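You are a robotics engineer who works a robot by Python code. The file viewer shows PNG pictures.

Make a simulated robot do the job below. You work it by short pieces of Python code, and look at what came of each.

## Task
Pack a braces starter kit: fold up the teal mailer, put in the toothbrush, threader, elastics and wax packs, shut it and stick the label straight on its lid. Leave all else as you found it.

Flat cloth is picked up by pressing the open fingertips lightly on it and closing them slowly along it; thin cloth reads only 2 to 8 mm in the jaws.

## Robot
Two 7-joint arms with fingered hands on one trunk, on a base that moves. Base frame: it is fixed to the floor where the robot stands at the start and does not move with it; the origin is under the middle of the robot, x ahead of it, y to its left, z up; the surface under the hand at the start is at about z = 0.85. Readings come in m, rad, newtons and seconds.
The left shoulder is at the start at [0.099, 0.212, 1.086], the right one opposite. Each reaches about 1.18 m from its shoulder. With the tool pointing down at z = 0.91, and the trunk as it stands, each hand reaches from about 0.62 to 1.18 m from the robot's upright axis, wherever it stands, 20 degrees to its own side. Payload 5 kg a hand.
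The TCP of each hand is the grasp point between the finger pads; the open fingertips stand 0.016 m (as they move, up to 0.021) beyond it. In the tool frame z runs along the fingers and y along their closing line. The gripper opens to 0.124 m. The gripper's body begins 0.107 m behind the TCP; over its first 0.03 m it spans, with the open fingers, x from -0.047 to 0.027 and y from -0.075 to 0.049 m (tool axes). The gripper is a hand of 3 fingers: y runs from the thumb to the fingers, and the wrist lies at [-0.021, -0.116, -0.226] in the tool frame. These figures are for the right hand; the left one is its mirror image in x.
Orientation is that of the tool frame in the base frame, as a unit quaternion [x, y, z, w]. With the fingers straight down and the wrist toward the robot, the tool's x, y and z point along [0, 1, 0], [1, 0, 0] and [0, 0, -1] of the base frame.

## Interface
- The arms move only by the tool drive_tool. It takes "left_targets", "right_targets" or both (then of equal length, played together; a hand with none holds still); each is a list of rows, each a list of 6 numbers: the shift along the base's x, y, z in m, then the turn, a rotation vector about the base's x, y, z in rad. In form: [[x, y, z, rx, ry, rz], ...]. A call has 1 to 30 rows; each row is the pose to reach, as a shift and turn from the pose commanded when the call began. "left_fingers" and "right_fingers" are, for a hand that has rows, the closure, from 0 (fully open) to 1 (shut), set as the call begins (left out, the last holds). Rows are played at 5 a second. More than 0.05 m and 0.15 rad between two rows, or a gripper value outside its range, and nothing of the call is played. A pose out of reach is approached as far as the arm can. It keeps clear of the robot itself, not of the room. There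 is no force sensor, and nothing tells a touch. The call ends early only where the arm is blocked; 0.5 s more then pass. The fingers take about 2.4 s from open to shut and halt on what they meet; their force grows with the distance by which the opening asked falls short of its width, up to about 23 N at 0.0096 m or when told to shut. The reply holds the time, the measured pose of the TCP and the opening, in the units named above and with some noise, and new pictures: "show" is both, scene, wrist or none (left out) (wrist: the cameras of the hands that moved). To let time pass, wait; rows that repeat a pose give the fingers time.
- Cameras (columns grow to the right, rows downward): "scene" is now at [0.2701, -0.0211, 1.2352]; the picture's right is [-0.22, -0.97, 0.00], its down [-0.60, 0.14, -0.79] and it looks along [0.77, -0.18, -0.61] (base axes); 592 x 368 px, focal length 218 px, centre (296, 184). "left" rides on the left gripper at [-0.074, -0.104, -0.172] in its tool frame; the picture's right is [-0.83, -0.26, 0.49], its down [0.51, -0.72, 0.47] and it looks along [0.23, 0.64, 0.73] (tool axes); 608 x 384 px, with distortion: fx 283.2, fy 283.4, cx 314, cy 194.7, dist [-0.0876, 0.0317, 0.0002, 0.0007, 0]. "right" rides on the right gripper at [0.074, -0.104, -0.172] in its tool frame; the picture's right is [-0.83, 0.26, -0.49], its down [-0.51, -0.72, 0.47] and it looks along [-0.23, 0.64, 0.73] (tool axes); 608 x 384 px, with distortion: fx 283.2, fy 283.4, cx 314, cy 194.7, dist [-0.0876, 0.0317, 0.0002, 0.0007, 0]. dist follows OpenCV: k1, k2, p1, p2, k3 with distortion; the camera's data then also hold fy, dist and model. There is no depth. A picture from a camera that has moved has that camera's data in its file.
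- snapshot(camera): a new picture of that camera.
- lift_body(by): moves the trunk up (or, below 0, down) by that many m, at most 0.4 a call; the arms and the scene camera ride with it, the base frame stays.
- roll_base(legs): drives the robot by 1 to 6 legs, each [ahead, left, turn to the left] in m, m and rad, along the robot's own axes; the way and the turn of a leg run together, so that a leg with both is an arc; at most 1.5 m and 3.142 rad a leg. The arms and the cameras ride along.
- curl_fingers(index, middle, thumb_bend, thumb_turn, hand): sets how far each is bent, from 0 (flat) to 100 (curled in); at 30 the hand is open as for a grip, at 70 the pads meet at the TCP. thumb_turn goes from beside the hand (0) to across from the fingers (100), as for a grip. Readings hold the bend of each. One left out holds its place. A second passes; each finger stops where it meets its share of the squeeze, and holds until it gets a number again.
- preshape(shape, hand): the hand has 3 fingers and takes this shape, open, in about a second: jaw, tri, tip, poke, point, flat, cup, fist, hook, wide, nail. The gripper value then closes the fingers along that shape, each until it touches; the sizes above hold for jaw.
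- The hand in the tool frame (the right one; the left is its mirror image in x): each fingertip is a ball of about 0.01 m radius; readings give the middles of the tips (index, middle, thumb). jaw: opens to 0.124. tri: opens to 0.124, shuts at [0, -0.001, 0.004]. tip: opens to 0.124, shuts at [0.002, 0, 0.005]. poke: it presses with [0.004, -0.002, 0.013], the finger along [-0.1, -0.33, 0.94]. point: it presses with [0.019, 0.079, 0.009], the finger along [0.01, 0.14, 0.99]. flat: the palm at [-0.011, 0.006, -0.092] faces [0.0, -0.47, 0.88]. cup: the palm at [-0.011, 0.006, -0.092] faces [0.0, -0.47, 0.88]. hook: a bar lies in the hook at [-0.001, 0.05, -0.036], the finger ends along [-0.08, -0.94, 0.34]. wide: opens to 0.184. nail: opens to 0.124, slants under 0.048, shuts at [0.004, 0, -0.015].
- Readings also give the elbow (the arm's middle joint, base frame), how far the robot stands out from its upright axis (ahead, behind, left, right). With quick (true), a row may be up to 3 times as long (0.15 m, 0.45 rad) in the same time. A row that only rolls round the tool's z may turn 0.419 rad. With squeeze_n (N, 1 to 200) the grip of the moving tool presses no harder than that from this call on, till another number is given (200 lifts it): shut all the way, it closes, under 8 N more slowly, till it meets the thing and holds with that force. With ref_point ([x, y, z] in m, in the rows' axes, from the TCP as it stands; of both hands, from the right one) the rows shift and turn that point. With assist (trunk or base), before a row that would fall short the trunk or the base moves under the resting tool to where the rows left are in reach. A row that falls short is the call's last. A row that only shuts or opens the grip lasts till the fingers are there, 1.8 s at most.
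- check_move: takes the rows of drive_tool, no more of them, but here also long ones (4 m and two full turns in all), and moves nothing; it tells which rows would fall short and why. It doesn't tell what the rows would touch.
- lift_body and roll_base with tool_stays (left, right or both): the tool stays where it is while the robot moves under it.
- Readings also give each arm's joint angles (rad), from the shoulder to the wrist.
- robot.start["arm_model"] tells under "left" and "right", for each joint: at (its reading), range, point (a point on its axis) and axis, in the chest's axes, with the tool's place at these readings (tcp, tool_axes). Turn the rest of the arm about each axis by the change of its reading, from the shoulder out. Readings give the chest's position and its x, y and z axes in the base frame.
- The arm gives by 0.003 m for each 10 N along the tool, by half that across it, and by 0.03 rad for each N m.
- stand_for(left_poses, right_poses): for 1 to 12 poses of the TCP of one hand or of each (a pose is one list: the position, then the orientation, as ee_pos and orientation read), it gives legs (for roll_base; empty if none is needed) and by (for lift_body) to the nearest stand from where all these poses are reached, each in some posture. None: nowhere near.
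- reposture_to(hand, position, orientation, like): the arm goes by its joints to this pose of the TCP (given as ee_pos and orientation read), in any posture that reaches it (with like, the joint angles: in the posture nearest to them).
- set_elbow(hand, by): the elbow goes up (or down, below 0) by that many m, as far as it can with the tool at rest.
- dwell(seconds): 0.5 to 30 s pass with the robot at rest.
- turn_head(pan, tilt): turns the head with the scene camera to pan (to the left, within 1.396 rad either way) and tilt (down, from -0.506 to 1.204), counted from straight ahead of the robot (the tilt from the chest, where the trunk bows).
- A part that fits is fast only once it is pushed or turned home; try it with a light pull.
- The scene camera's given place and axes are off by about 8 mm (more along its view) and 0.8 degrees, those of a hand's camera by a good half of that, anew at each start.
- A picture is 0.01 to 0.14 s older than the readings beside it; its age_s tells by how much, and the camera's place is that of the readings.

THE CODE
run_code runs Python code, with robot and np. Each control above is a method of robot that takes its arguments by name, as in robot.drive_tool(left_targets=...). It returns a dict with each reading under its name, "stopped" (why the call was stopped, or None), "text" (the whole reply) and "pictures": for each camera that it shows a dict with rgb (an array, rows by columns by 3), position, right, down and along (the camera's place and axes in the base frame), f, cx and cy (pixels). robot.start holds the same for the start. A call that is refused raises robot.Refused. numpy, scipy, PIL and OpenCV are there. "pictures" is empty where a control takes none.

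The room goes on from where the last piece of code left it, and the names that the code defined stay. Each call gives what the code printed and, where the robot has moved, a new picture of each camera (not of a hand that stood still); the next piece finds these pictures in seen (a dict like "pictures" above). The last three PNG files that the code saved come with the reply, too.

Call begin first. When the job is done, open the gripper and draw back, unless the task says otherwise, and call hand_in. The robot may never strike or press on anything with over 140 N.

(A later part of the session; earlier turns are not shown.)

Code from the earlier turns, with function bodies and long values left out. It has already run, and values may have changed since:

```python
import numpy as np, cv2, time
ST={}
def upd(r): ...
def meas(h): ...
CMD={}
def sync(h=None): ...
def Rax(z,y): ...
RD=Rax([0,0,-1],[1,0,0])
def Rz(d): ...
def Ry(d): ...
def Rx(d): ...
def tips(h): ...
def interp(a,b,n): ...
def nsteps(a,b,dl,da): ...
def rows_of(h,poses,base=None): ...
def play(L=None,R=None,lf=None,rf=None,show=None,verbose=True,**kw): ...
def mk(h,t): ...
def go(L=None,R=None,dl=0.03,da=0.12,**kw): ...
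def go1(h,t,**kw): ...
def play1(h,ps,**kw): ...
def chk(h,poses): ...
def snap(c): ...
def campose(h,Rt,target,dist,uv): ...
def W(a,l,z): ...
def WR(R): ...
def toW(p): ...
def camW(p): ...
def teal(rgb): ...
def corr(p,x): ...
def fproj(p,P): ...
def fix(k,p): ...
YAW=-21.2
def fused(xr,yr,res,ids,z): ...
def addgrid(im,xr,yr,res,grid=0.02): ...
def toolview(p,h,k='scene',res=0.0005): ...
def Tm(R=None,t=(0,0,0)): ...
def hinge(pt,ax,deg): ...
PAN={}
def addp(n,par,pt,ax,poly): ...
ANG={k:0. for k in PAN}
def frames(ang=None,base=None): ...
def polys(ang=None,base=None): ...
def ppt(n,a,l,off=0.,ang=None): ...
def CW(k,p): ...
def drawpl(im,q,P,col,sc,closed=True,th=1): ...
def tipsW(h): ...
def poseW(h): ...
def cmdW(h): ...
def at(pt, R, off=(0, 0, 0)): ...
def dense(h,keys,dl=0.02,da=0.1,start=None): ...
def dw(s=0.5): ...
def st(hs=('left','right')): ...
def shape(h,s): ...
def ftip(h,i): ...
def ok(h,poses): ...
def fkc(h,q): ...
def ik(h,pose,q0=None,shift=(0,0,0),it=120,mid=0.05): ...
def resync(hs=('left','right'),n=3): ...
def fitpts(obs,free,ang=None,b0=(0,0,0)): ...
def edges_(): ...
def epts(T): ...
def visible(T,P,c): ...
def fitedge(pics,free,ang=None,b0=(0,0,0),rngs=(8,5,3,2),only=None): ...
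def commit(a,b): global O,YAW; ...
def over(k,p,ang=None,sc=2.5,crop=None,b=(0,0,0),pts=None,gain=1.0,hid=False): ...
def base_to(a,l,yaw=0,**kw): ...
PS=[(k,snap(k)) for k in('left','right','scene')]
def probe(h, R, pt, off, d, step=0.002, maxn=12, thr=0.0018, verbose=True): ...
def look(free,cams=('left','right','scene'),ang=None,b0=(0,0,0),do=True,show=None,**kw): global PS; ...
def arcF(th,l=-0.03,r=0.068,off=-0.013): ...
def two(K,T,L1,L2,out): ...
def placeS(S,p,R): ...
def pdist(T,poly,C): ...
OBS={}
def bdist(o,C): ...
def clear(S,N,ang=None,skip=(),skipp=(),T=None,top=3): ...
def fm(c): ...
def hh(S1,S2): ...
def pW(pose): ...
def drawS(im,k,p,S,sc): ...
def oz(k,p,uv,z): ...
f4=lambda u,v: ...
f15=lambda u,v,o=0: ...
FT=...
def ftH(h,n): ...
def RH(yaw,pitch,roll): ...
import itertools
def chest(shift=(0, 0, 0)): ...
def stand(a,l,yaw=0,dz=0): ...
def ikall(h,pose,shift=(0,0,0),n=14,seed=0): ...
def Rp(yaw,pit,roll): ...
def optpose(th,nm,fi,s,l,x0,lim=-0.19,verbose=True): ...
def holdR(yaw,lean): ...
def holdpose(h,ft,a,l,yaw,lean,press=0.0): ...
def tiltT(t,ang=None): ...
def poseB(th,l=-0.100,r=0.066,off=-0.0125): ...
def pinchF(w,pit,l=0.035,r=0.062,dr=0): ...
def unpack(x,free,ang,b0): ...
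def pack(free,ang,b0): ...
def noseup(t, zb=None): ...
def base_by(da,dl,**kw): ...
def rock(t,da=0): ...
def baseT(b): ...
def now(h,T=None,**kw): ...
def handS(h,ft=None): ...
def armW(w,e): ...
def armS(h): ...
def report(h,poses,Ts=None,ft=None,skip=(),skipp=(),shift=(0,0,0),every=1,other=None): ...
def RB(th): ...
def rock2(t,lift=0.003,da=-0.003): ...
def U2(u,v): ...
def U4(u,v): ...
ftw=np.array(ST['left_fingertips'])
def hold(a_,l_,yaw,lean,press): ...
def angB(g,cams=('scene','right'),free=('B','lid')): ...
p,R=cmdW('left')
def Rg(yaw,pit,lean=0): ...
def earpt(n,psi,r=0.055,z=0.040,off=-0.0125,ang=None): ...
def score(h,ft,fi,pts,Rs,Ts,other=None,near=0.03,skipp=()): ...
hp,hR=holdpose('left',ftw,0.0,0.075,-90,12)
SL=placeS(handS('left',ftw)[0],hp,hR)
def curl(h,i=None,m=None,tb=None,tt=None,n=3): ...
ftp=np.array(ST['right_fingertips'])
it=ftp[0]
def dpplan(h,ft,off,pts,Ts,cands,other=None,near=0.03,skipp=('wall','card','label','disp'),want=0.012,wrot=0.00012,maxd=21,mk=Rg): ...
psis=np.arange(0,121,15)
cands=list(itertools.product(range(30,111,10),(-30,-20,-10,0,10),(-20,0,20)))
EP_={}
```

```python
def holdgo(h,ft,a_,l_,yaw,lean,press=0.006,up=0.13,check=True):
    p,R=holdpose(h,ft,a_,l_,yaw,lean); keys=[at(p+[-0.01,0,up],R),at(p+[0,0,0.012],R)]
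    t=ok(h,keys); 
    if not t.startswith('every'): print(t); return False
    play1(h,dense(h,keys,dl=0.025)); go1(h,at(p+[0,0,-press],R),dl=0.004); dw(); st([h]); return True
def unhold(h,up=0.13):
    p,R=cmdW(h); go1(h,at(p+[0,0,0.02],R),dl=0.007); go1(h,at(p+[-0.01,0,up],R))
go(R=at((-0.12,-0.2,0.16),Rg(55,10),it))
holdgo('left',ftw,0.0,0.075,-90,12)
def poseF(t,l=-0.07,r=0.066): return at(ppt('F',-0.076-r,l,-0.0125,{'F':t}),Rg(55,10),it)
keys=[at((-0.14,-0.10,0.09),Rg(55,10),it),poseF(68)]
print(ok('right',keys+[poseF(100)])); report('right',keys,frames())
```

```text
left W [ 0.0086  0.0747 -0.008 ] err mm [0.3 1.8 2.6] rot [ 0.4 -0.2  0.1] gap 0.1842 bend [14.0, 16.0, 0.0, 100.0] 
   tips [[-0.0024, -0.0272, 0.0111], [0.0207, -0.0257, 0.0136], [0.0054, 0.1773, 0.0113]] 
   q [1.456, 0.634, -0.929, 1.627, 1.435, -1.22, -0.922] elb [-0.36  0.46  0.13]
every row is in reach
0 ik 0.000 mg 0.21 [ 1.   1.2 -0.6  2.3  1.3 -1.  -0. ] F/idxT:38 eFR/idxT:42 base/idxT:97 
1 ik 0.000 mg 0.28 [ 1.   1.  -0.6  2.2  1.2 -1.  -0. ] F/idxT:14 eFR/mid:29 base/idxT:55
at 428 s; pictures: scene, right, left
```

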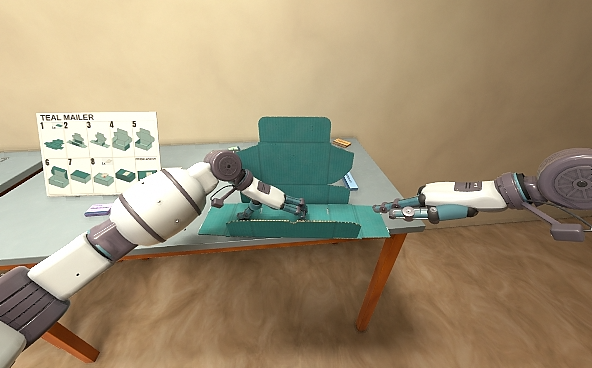

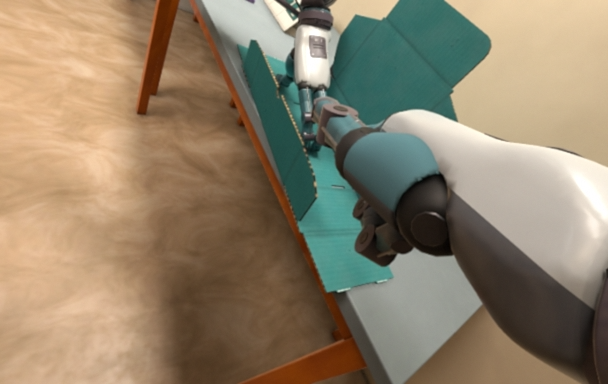

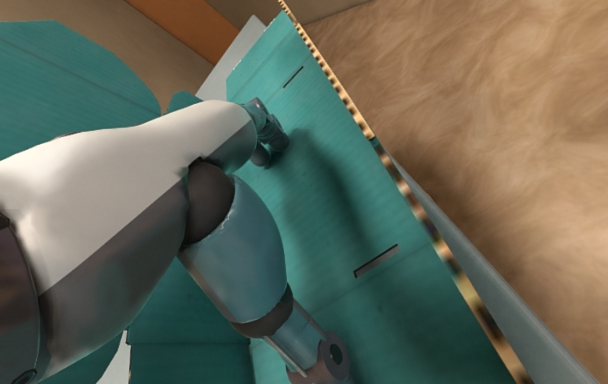

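```python
p,R=cmdW('left'); go(L=at(p+[0,0,-0.003],R),dl=0.002)
play(R=dense('right',keys,dl=0.02))
def angs(free,ang,only,cams=('left','right','scene'),do=True,show=None):
    a,b=look(list(free),ang=ang,cams=cams,do=False,rngs=(12,8,5,3,2),only=only,show=show)
    if do: ANG.update({k:a[k] for k in free if k in a})
    return a
play(R=[poseF(t) for t in (76,84,92,98,102)]); dw(); angs(['F'],{'F':101},['F','eFL','eFR'],do=False)
play(R=[poseF(t) for t in (96,88,80,72)]); dw(); angs(['F'],{'F':88},['F','eFL','eFR'],show=['left']); st(['left'])
```

```text
edgefit {'F': 98.8} n 154 med 0.3
edgefit {'F': 90.0} n 157 med 0.25
left W [ 0.0091  0.0729 -0.0068] err mm [0.8 0.  6.8] rot [ 0.2 -0.2 -0.1] gap 0.1832 bend [15.0, 16.0, 0.0, 100.0] 
   tips [[-0.0044, -0.0276, 0.0109], [0.0198, -0.0296, 0.0155], [0.0058, 0.1756, 0.0121]] 
   q [1.452, 0.634, -0.927, 1.625, 1.436, -1.218, -0.925] elb [-0.36  0.46  0.13]
at 436 s; pictures: scene, right, a.png
```

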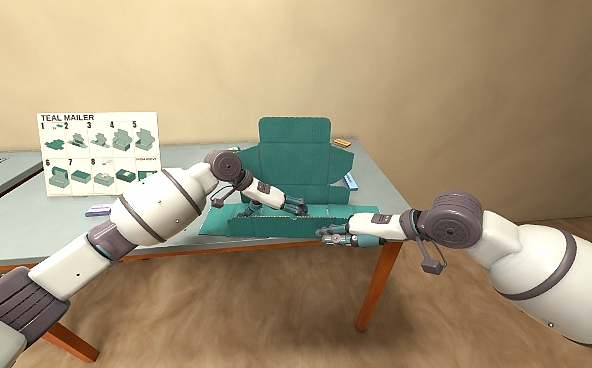

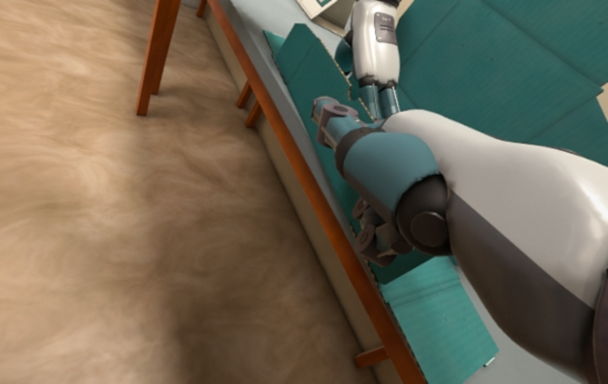

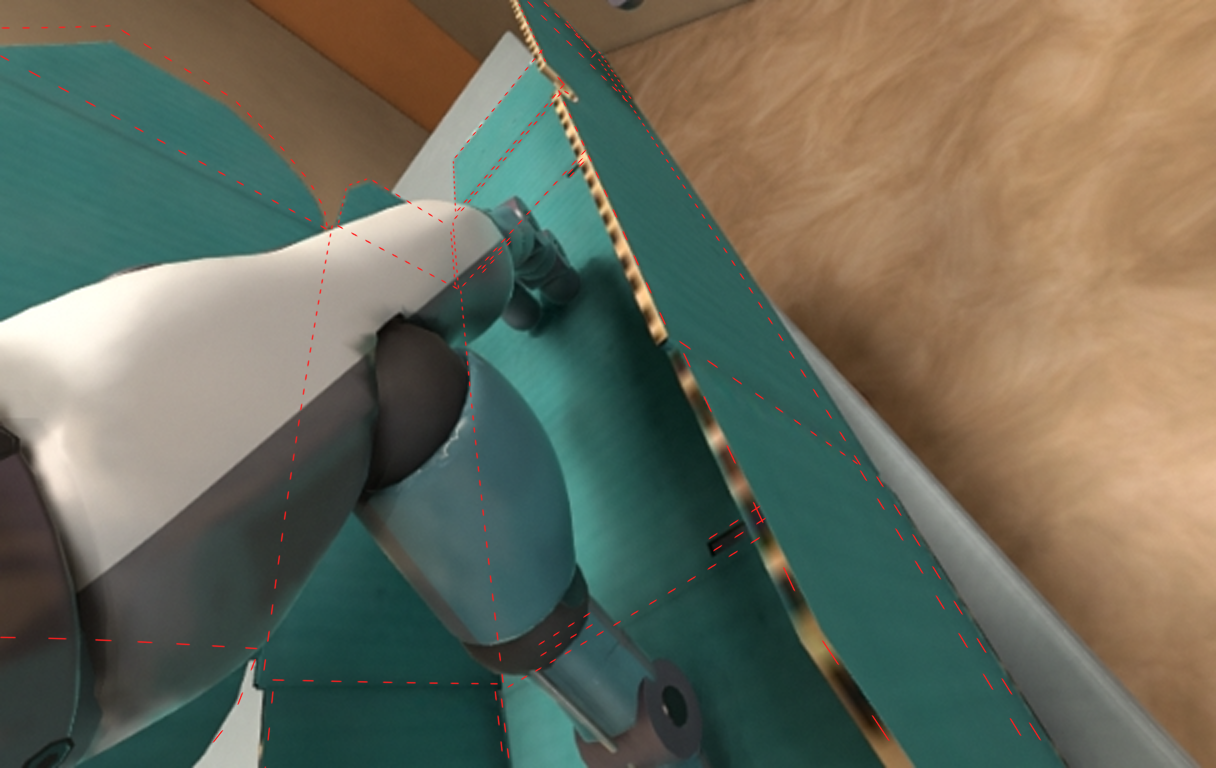

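```python
def earpose(n,psi,R,off_,**kw): return at(earpt(n,psi,**kw),R,off_)
RE=Rg(90,10,20)
keys=[at((-0.14,-0.14,0.12),Rg(55,10),it),at((-0.05,-0.27,0.12),Rg(80,10,15),it),at((0.095,-0.24,0.075),RE,it),earpose('eBR',-5,RE,it)]
arc=[earpose('eBR',p,RE,it) for p in range(0,121,8)]
print(ok('right',keys+arc[::3])); report('right',dense('right',keys,dl=0.04),frames(),other=placeS(handS('left')[0],*poseW('left')),every=2)
```

```text
every row is in reach
0 ik 0.000 mg 0.27 [ 1.   1.1 -0.6  2.2  1.3 -1.  -0.1] F/idxT:32 eFR/idxT:38 base/idxT:79 hh 117
2 ik 0.000 mg 0.23 [ 1.   1.3 -0.5  2.3  1.4 -0.9 -0.1] eFR/idxT:65 F/idxT:67 SR/idxT:123 hh 173
4 ik 0.000 mg 0.48 [ 1.1  1.2 -0.5  2.   1.8 -1.1 -0.5] eFR/idxT:43 F/idxT:70 SR/idxT:111 hh 187
6 ik 0.000 mg 0.66 [ 1.2  1.1 -0.5  1.8  1.9 -1.3 -0.7] eFR/idxT:52 F/idxT:102 IR/idxT:107 hh 211
8 ik 0.000 mg 0.38 [ 1.3  1.  -0.6  1.4  2.  -1.6 -0.9] eFR/idxT:89 IR/idxT:107 table/idxT:111 hh 244
10 ik 0.000 mg 0.35 [ 1.6  0.9 -0.9  1.1  2.  -1.7 -1.1] IR/idxT:89 table/idxT:92 eBR/idxT:92 hh 222
12 ik 0.000 mg 0.32 [ 1.9  0.7 -1.4  0.7  2.3 -1.7 -1.4] eBR/idxT:49 IR/idxT:71 table/mid:73 hh 212
14 ik 0.000 mg 0.24 [ 1.9  0.4 -1.7  0.4  2.5 -1.8 -1.5] eBR/idxT:13 tb/mid:45 table/mid:47 hh 177
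15 ik 0.000 mg 0.32 [ 1.9  0.4 -1.7  0.4  2.5 -1.7 -1.5] eBR/idxT:5 tb/mid:16 table/mid:30 hh 144
at 436 s; pictures: scene
```

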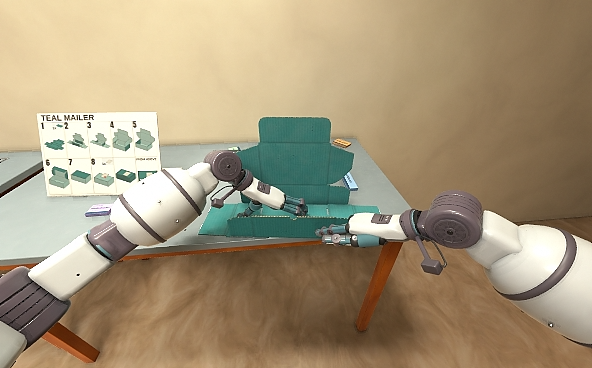

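```python
r=play(R=dense('right',keys,dl=0.025)); st(['right']); now('right')
if not r['stopped']:
    play(R=arc[:9]); dw(); st(['right'])
    angs(['eBR','B'],{'eBR':62},['eBR','B','lid','dR','dL'],do=False,show=['right','scene'])
```

```text
right W [ 0.0998 -0.3386  0.0437] err mm [ -1.8 -66.7  37.9] rot [ 0.  -0.2 -0.4] gap 0.0517 bend [11.0, 100.0, 34.0, 19.0] 
   tips [[0.0926, -0.2408, 0.0801], [0.1364, -0.3581, 0.1023], [0.0721, -0.2827, 0.1263]] 
   q [1.841, 0.412, -0.815, 0.286, 1.682, -1.936, -1.511] elb [-0.23 -0.39  0.27]
right eBR/idxT:43 table/mid:68 IR/idxT:69 tb/idxT:69
right W [ 0.04   -0.318   0.0422] err mm [ -0.4 -64.5  35.4] rot [ 0.  -0.2 -0.4] gap 0.0517 bend [11.0, 100.0, 34.0, 19.0] 
   tips [[0.0328, -0.2202, 0.0786], [0.0766, -0.3375, 0.1008], [0.0123, -0.2622, 0.1248]] 
   q [1.588, 0.621, -0.728, 0.904, 1.815, -1.857, -1.189] elb [-0.3  -0.48  0.19]
edgefit {'eBR': 92.6, 'B': 86.6} n 205 med 0.25
at 444 s; pictures: scene, right, b.png, c.png
```

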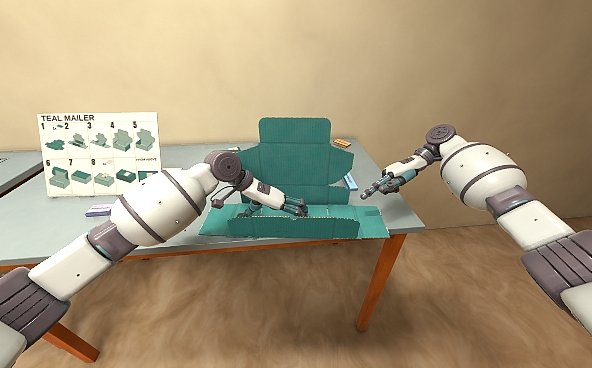

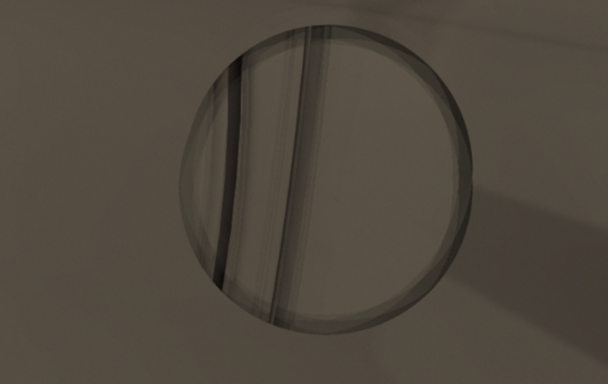

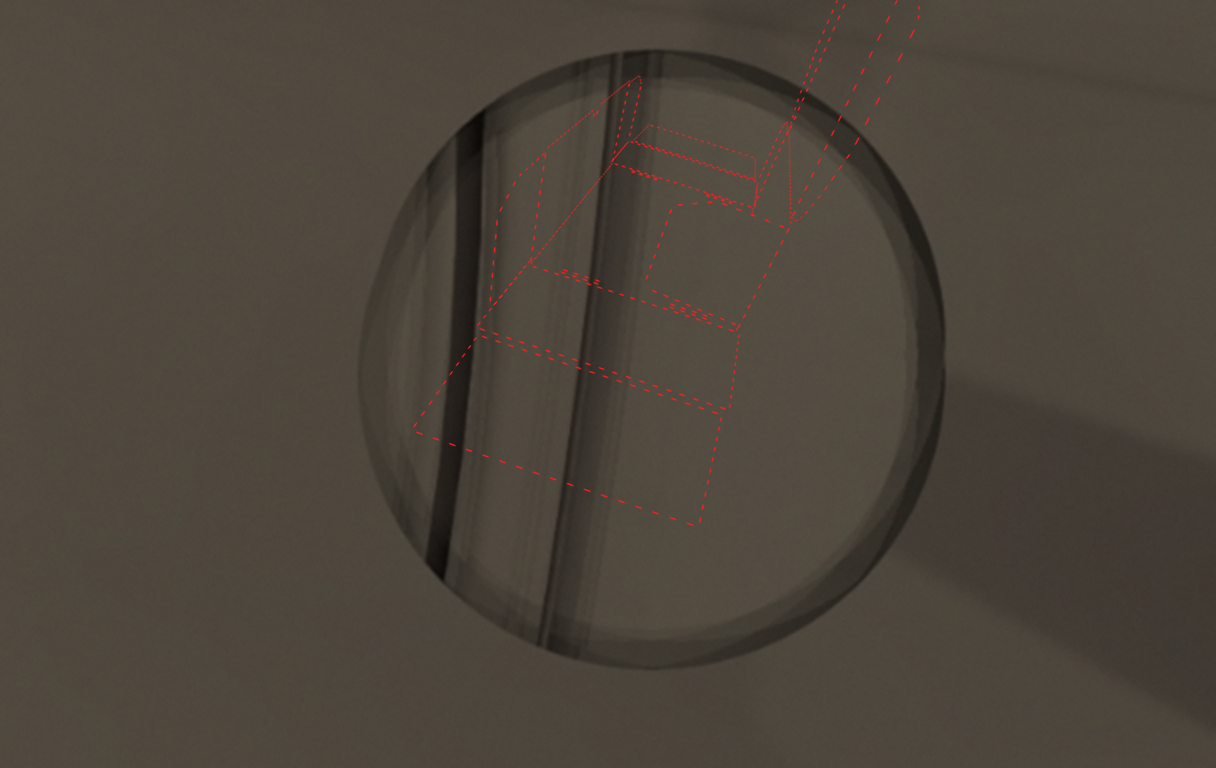

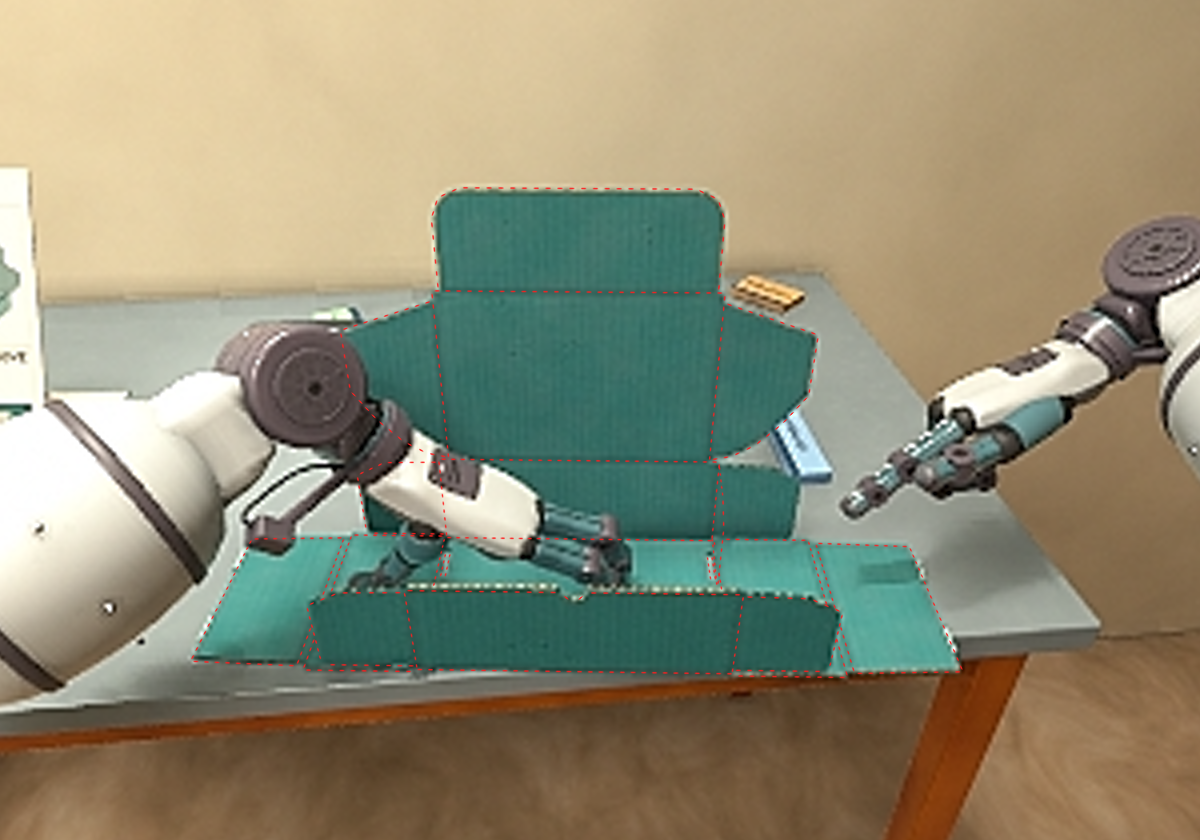

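```python
print(r['text'][:600])
h7=r'''
class Short(Exception): pass
def play(L=None,R=None,lf=None,rf=None,show=None,tol=0.016,**kw):
    n=len(L if L is not None else R); r=None
    for i in range(0,n,30):
        a=dict(kw)
        if L is not None:
            a['left_targets']=rows_of('left',L[i:i+30])
            if lf is not None and i==0: a['left_fingers']=lf
        if R is not None:
            a['right_targets']=rows_of('right',R[i:i+30])
            if rf is not None and i==0: a['right_fingers']=rf
        r=upd(robot.drive_tool(**a)); bad=bool(r['stopped']); head=r['text'].split('clock:')[0].strip()
        for h,P in(('left',L),('right',R)):
            if P is None: continue
            CMD[h]=P[i:i+30][-1]; m=meas(h)
            if np.linalg.norm(m[0]-CMD[h][0])>tol or (m[1]*CMD[h][1].inv()).magnitude()>0.08: bad=True
        if head: print('REPLY:',head)
        if bad or 'short' in head:
            print('STOPPED:',r['stopped']); 
            for h,P in(('left',L),('right',R)):
                if P is not None: print(h,'off by',toW(meas(h)[0])-toW(CMD[h][0])); sync(h)
            raise Short()
    return r
'''
exec(h7); open('h7.py','w').write(h7)
ANG['eBR']=0;ANG['B']=88
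resync(['right'])
go(R=at((-0.05,-0.27,0.16),Rg(75,10,10),it))
unhold('left',0.16); go(L=at((-0.12,0.2,0.2),Rz(-60)*RD))
SD=stand(-0.68,-0.12,15)
report('right',[keys[2],keys[3],arc[-1]],frames(),shift=SD); hp,hR=holdpose('left',ftw,0.0,0.075,-90,12); report('left',[at(hp,hR)],frames(),shift=SD)
```

```text
clock: 440.9
left_ee_pos: [0.6799, -0.0683, 0.8426]
left_orientation: [0.981, -0.161, 0.104, 0.022]
left_finger_gap: 0.1833
left_shape: wide
left_bend: [15.0, 16.0, 0.0, 100.0]
left_fingertips: [[-0.0096, 0.1007, -0.0192], [0.0151, 0.1027, -0.0185], [0.0008, -0.1025, -0.0202]]
left_joint angles: [1.452, 0.634, -0.927, 1.625, 1.438, -1.22, -0.925]
left_elbow: [0.4526, 0.4131, 0.9825]
right_ee_pos: [0.6364, -0.4878, 0.8937]
right_orientation: [0.146, 0.971, 0.113, -0.155]
right_finger_gap: 0.0517
right_shape: fingers
right_bend: [11.0, 100.0, 34.0, 19.0]
right_fingertips: [[0.0137, 0.1026, -0.01
0 ik 0.000 mg 0.35 [ 1.4  1.  -0.7  1.3  2.  -1.7 -1. ] eBR/idxT:43 table/mid:64 tb/idxT:64 
1 ik 0.000 mg 0.43 [ 1.4  0.9 -0.7  1.3  2.  -1.6 -1. ] eBR/idxT:4 tb/mid:16 table/mid:30 
2 ik 0.000 mg 0.58 [ 1.3  0.9 -0.7  1.6  1.9 -1.4 -0.8] eBR/mid:-4 dR/mid:12 SR/mid:28 
0 ik 0.000 mg 0.72 [ 1.5  0.6 -1.   1.7  1.5 -1.3 -1. ] base/idxT:0 SL/thbT:1 table/idxT:3
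at 452 s; pictures: scene, right, left
```

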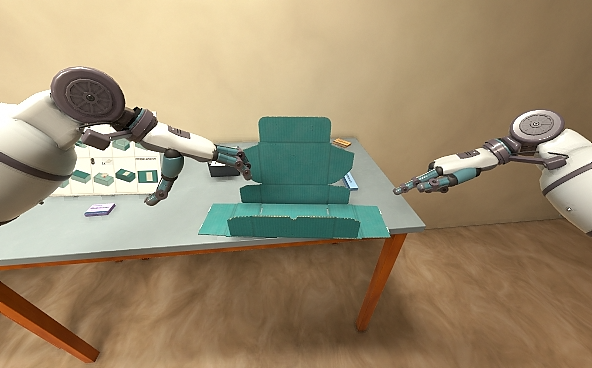

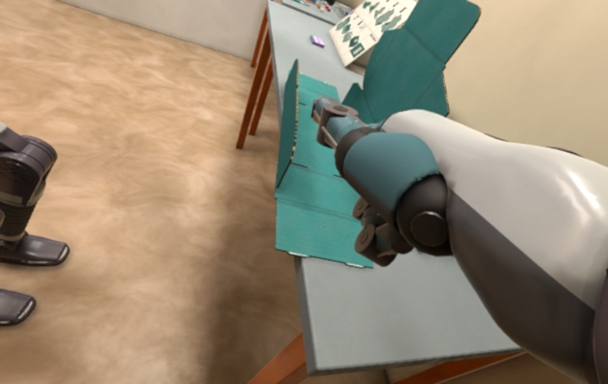

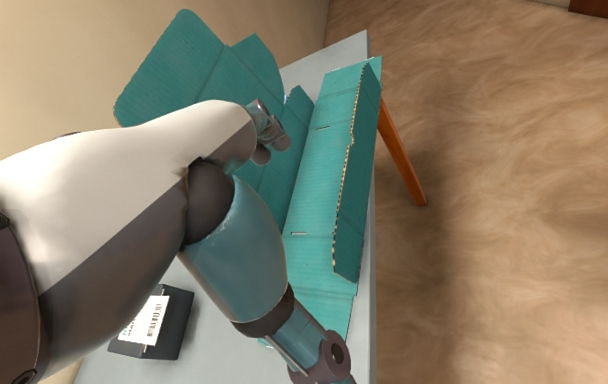

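```python
print(r['text'][-700:])
def swing(a,l,yaw):
    x,y,h=ST['robot x, y, heading']; b0=toW([x,y,0.85]); b1=np.array([a,l,0]); dy=YAW+yaw-np.degrees(h); worst=(9,)
    for hd in('left','right'):
        S,N=handS(hd); SS=np.vstack([placeS(S,*poseW(hd)),armS(hd)]); N=np.r_[N,['arm']*6]
        for t,u in[(t,0) for t in np.linspace(0,1,5)]+[(1,u) for u in np.linspace(0,1,6)]:
            X=SS.copy(); X[:,:3]=Rz(dy*u).apply(SS[:,:3]-b0)+b0+(b1-b0)*t; c=clear(X,N,top=1)[0]
            if c[0]<worst[0]: worst=c+(hd,)
    return worst
def base_go(a,l,yaw,need=0.03):
    w=swing(a,l,yaw); print('swing',w)
    if w[0]<need: raise Short()
    base_to(a,l,yaw)
go(L=at((-0.14,0.25,0.22),Rz(-60)*RD),R=at((-0.16,-0.33,0.22),Rg(70,10,10),it))
base_go(-0.68,-0.12,15); r=upd(robot.turn_head(pan=-0.1,tilt=0.68))
a,b=look(['a','l','yaw','F','B','lid'])
```

```text
ight_fingertips: [[0.0137, 0.1026, -0.0151], [-0.0139, -0.0088, -0.0699], [0.0506, 0.0692, -0.0579]]
right_joint angles: [1.841, 0.412, -0.815, 0.286, 1.682, -1.936, -1.511]
right_elbow: [0.3056, -0.4288, 1.1164]
right hand out of reach, approached as far as the arm can: row 19 (row 19: the arm is stretched; short by 0.003 m and 0.0 rad)
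right joints allow a turn about the tool's z of: [3.665, 0.0]
trunk travel left (down, up): [-0.399, 0.164]
robot x, y, heading: [-0.0764, 0.0854, -0.295]
stands out: [0.998, 0.272, 0.569, 0.579]
chest position: [-0.0223, 0.0687, 1.2148]
chest axes: [[0.831, -0.2541, -0.4949], [0.2923, 0.9563, -0.0001], [0.4733, -0.1445, 0.8689]]
head pan, tilt: [0.0, 0.621]
swing (np.float64(0.0683793314863351), 'tuck', np.str_('midT'), 'left')
base [-0.6825 -0.1142  0.    ] 14.391850881028713
edgefit {'a': -0.5, 'l': -0.0, 'yaw': -0.0, 'F': 91.2, 'B': 86.8, 'lid': 0.1} n 1299 med 0.31
O [ 0.6488 -0.1349  0.85  ] YAW -18.56 {'F': 91.2, 'B': 86.8, 'lid': 0.1, 'dR': 1.0}
at 460 s; pictures: scene, right, left
```

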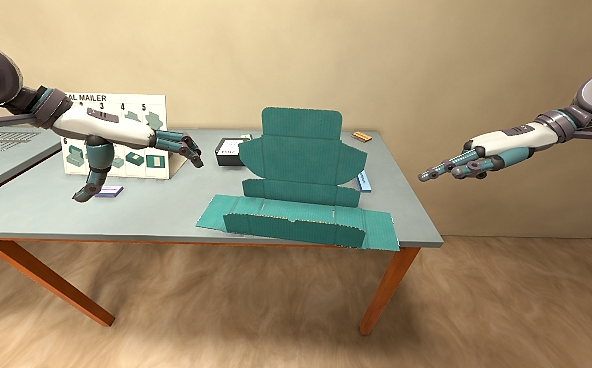

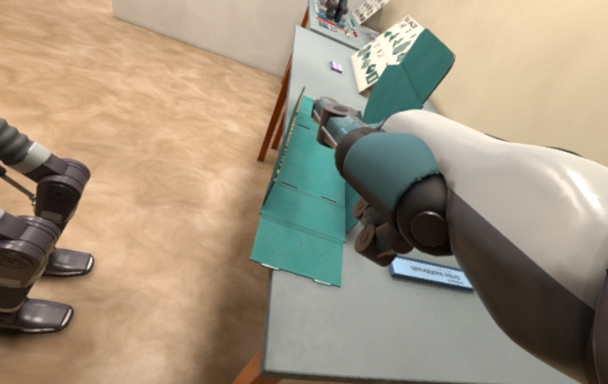

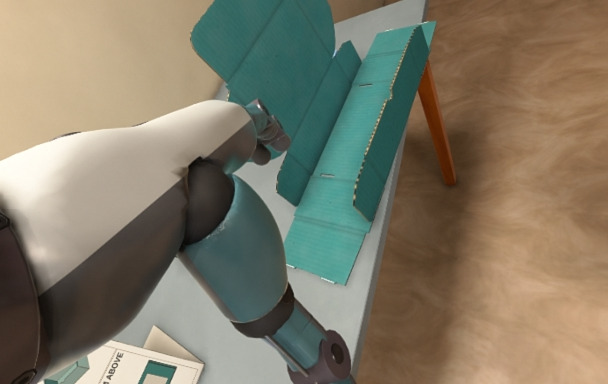

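```python
h7=h7.replace("head=r['text'].split('clock:')[0].strip()","head=' | '.join(x for x in r['text'].split('\\n') if 'reach' in x or 'short' in x or 'block' in x)")
exec(h7); open('h7.py','w').write(h7)
holdgo('left',ftw,0.0,0.075,-90,12,press=0.009)
keys=[at((-0.05,-0.29,0.15),Rg(80,10,15),it),at((0.095,-0.24,0.075),RE,it),earpose('eBR',-5,RE,it)]
arc=[earpose('eBR',p,RE,it) for p in range(0,121,8)]
print(ok('right',keys+arc[::3]))
play(R=dense('right',keys,dl=0.025)); now('right')
play(R=arc[:9]); dw(); st(['right'])
angs(['eBR','B'],{'eBR':62},['eBR','B','lid','dR','dL'],do=False,show=['left','scene'],cams=('left','scene'))
```

```text
left W [ 0.0085  0.0733 -0.0075] err mm [0.2 0.4 6.1] rot [0.4 0.  0. ] gap 0.1836 bend [14.0, 16.0, 0.0, 100.0] 
   tips [[-0.0026, -0.0293, 0.0115], [0.0195, -0.0292, 0.0144], [0.0039, 0.1774, 0.0115]] 
   q [1.429, 0.56, -0.939, 1.684, 1.468, -1.304, -1.025] elb [-0.39  0.42  0.12]
every row is in reach
right eBR/idxT:8 tb/mid:13 table/idxT:28 SR/idxT:30
right W [ 0.0446 -0.2563  0.0102] err mm [ 2.6 -2.8  1.7] rot [ 0.8  0.2 -1.3] gap 0.0528 bend [11.0, 100.0, 34.0, 19.0] 
   tips [[0.0412, -0.1576, 0.0462], [0.0813, -0.2772, 0.0683], [0.0184, -0.2011, 0.0937]] 
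   q [1.196, 0.923, -0.578, 1.503, 1.937, -1.517, -0.874] elb [-0.25 -0.61  0.14]
edgefit {'eBR': 68.0, 'B': 80.6} n 83 med 0.21
at 473 s; pictures: scene, right, left, a.png, b.png
```

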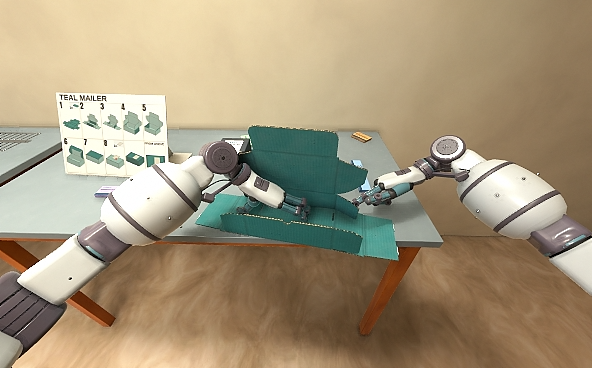

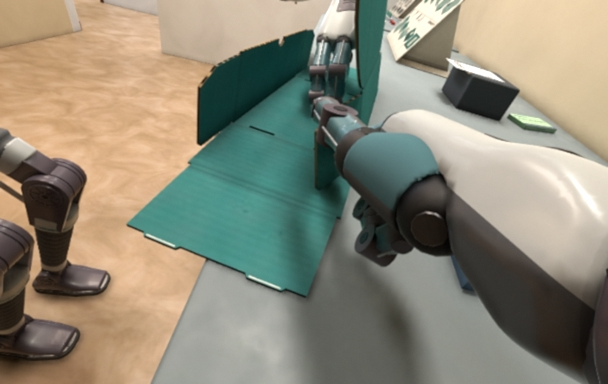

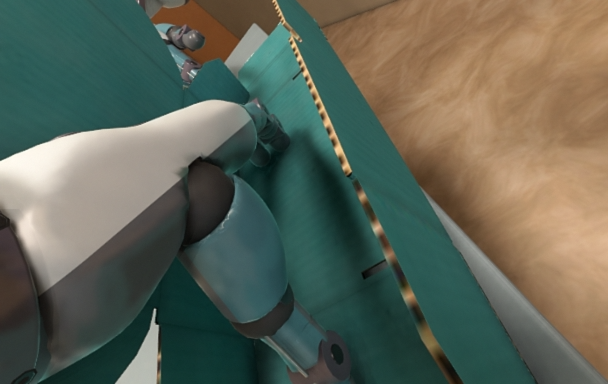

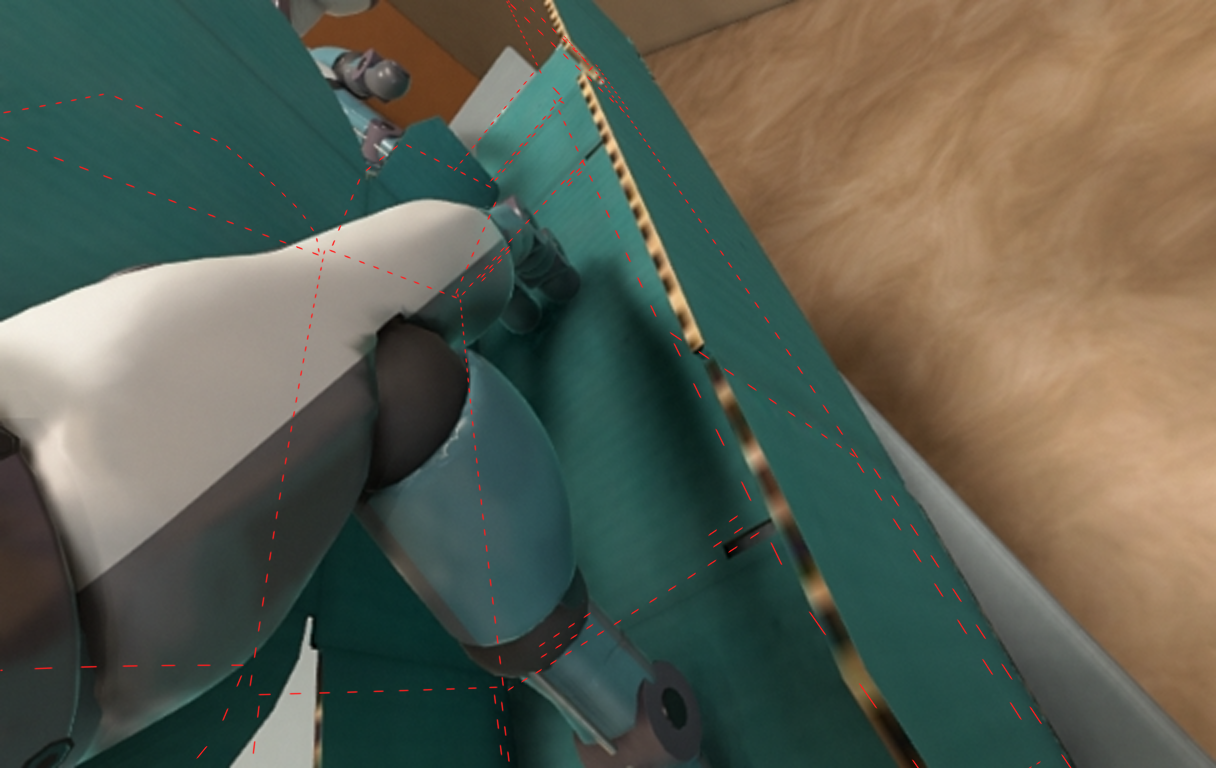

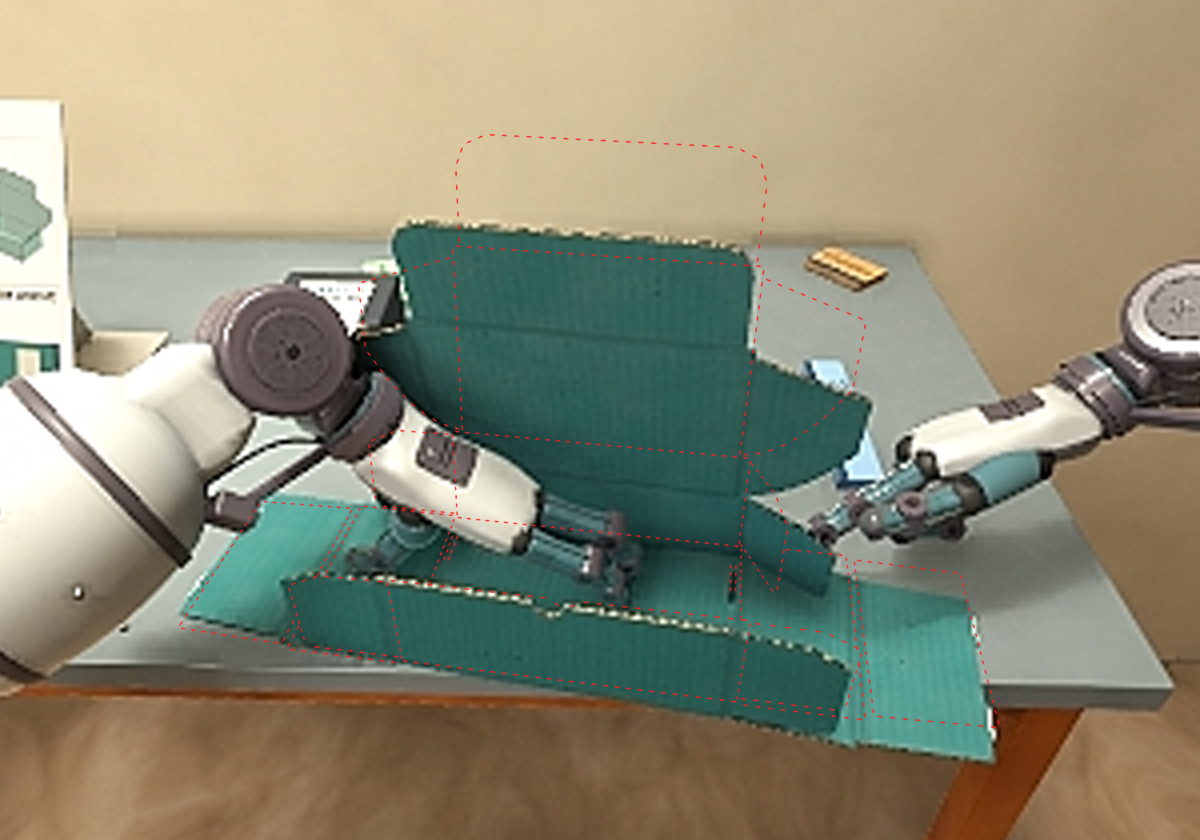

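```python
pl=PS[0][1]; sc=PS[1][1]
ob=[('scene',sc,'IL',(-.071,.2925),U4(186,615)),('scene',sc,'IR',(-.071,-.2925),U4(993,760)),('scene',sc,'IR',(.071,-.2925),U4(968,600)),('scene',sc,'F',(-.150,0),U4(551,613)),('scene',sc,'lid',(.310,-.108),U4(750,348)),('scene',sc,'B',(.159,-.115),U4(750,497)),('scene',sc,'eBR',(.082,-.19),U4(825,596))]
fitpts(ob,['a','l','yaw','F','B','lid','eBR'],{'B':105,'eBR':40})
play(R=arc[:9][::-1][1:]+[keys[2]]); play(R=dense('right',[at((0.095,-0.25,0.08),RE,it)],dl=0.02)); dw()
a,b=look(['a','l','yaw','F','B','lid','eBR'],ang={'B':92,'eBR':12},b0=(-0.012,0,-3),do=False,show=['scene','right'],rngs=(14,8,5,3,2))
```

```text
fit {'a': -5.6, 'l': 3.1, 'yaw': -4.1, 'F': 91.4, 'B': 102.2, 'lid': 1.3, 'eBR': 21.4} res 2.2
edgefit {'a': -11.0, 'l': 2.2, 'yaw': -4.0, 'F': 89.4, 'B': 89.8, 'lid': 2.4, 'eBR': 5.9} n 956 med 0.37
at 477 s; pictures: scene, right, b.png, c.png
```

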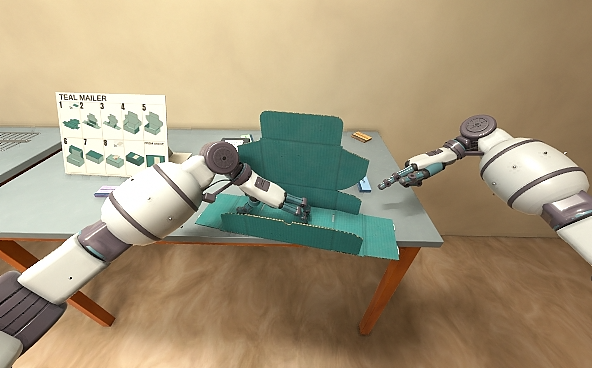

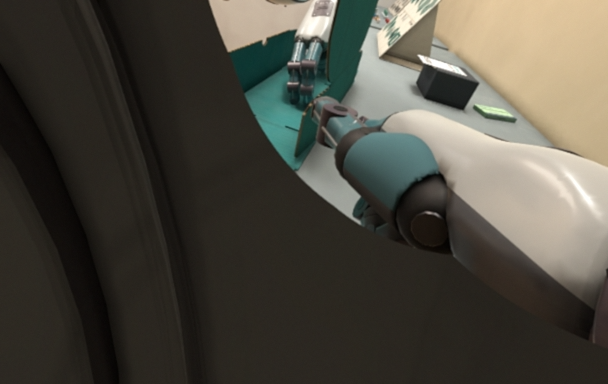

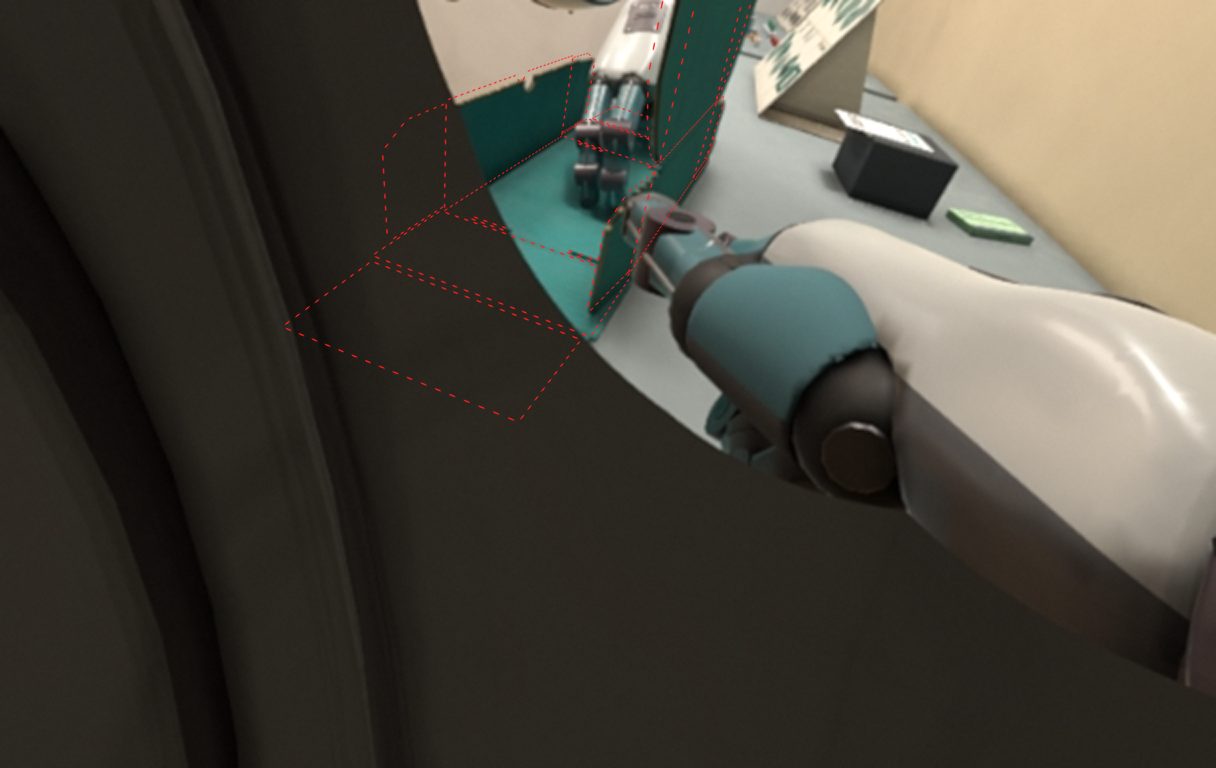

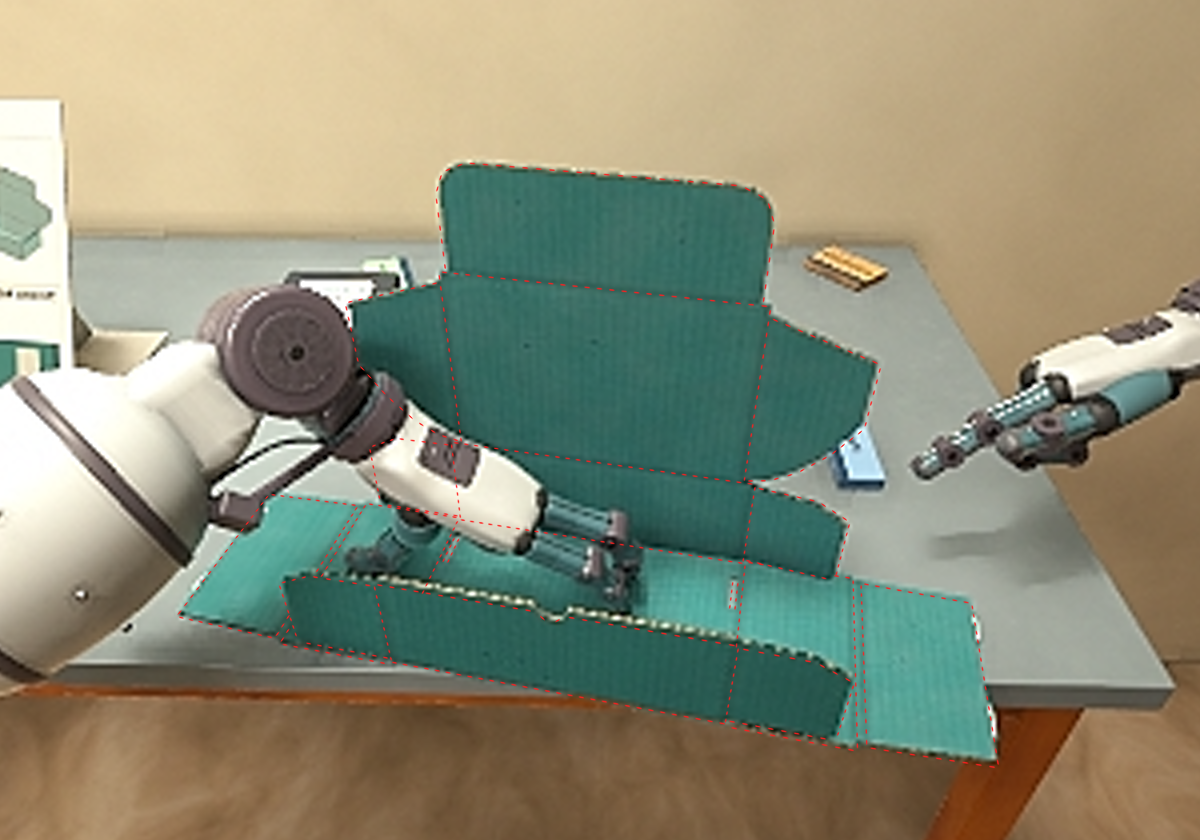

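```python
commit(a,b)
go(R=at((0.0,-0.33,0.16),Rg(80,10,10),it))
unhold('left',0.17); go(L=at((-0.08,0.10,0.18),Rz(-30)*RD)); shape('left','jaw')
def edge_a(l):
    c,ty,hs=OBS['table']; p=toW(c+Rz(ty).apply([-0.35,0,0.015])); d=Rz(ty-YAW).apply([0,1,0]); return p[0]+(l-p[1])*d[0]/d[1]
print([round(edge_a(l),3) for l in(-0.29,0,0.29)],OBS['table'][1]-YAW)
def repose(h,da,dl,dyaw,l=0.035,free=('a','l','yaw','F','B','lid'),show=None):
    g=ppt('F',-0.076-0.058,l); R=Ry(-3)*RD; g0=at(g,R,(0,0,0.004)); g1=at(Rz(dyaw).apply(g)+[da,dl,0.001],Rz(dyaw)*R,(0,0,0.004))
    up=lambda p,z:(p[0]+[0,0,z],p[1])
    t=ok(h,[up(g0,0.08),g0,g1,up(g1,0.08)]); print(t)
    if not t.startswith('every'): raise Short()
    f={('lf' if h=='left' else 'rf'):0.62}
    go1(h,up(g0,0.08),**f); go1(h,g0,dl=0.015); play1(h,[CMD[h]],**{k:1.0 for k in f},squeeze_n=200); dw()
    go1(h,g1,dl=0.006,da=0.03); dw(); play1(h,[CMD[h]],**{k:0.65 for k in f}); go1(h,up(g1,0.09),dl=0.02)
    return look(list(free),b0=(da,dl,dyaw),rngs=(14,8,5,3,2),cams=(h,'scene'),show=show)
dy=OBS['table'][1]-YAW
repose('left',edge_a(0)+0.076+0.012,0.01,dy,show=['scene'])
print([round(edge_a(l),3) for l in(-0.29,0,0.29)],toW(OBS['tb'][0]))
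```

```text
O [ 0.6391 -0.1294  0.85  ] YAW -22.55 {'F': 89.4, 'B': 89.8, 'lid': 2.4, 'eBR': 5.9, 'dR': 1.0}
[np.float64(-0.002), np.float64(-0.058), np.float64(-0.115)] 11.01385606649606
every row is in reach
edgefit {'a': 31.6, 'l': 8.2, 'yaw': 8.7, 'F': 88.6, 'B': 87.4, 'lid': 3.4} n 822 med 0.26
O [ 0.6714 -0.1339  0.85  ] YAW -13.87 {'F': 88.6, 'B': 87.4, 'lid': 3.4, 'eBR': 5.9, 'dR': 1.0}
[np.float64(-0.078), np.float64(-0.09), np.float64(-0.102)] [ 0.2035 -0.2345  0.01  ]
at 498 s; pictures: scene, right, left, b.png
```

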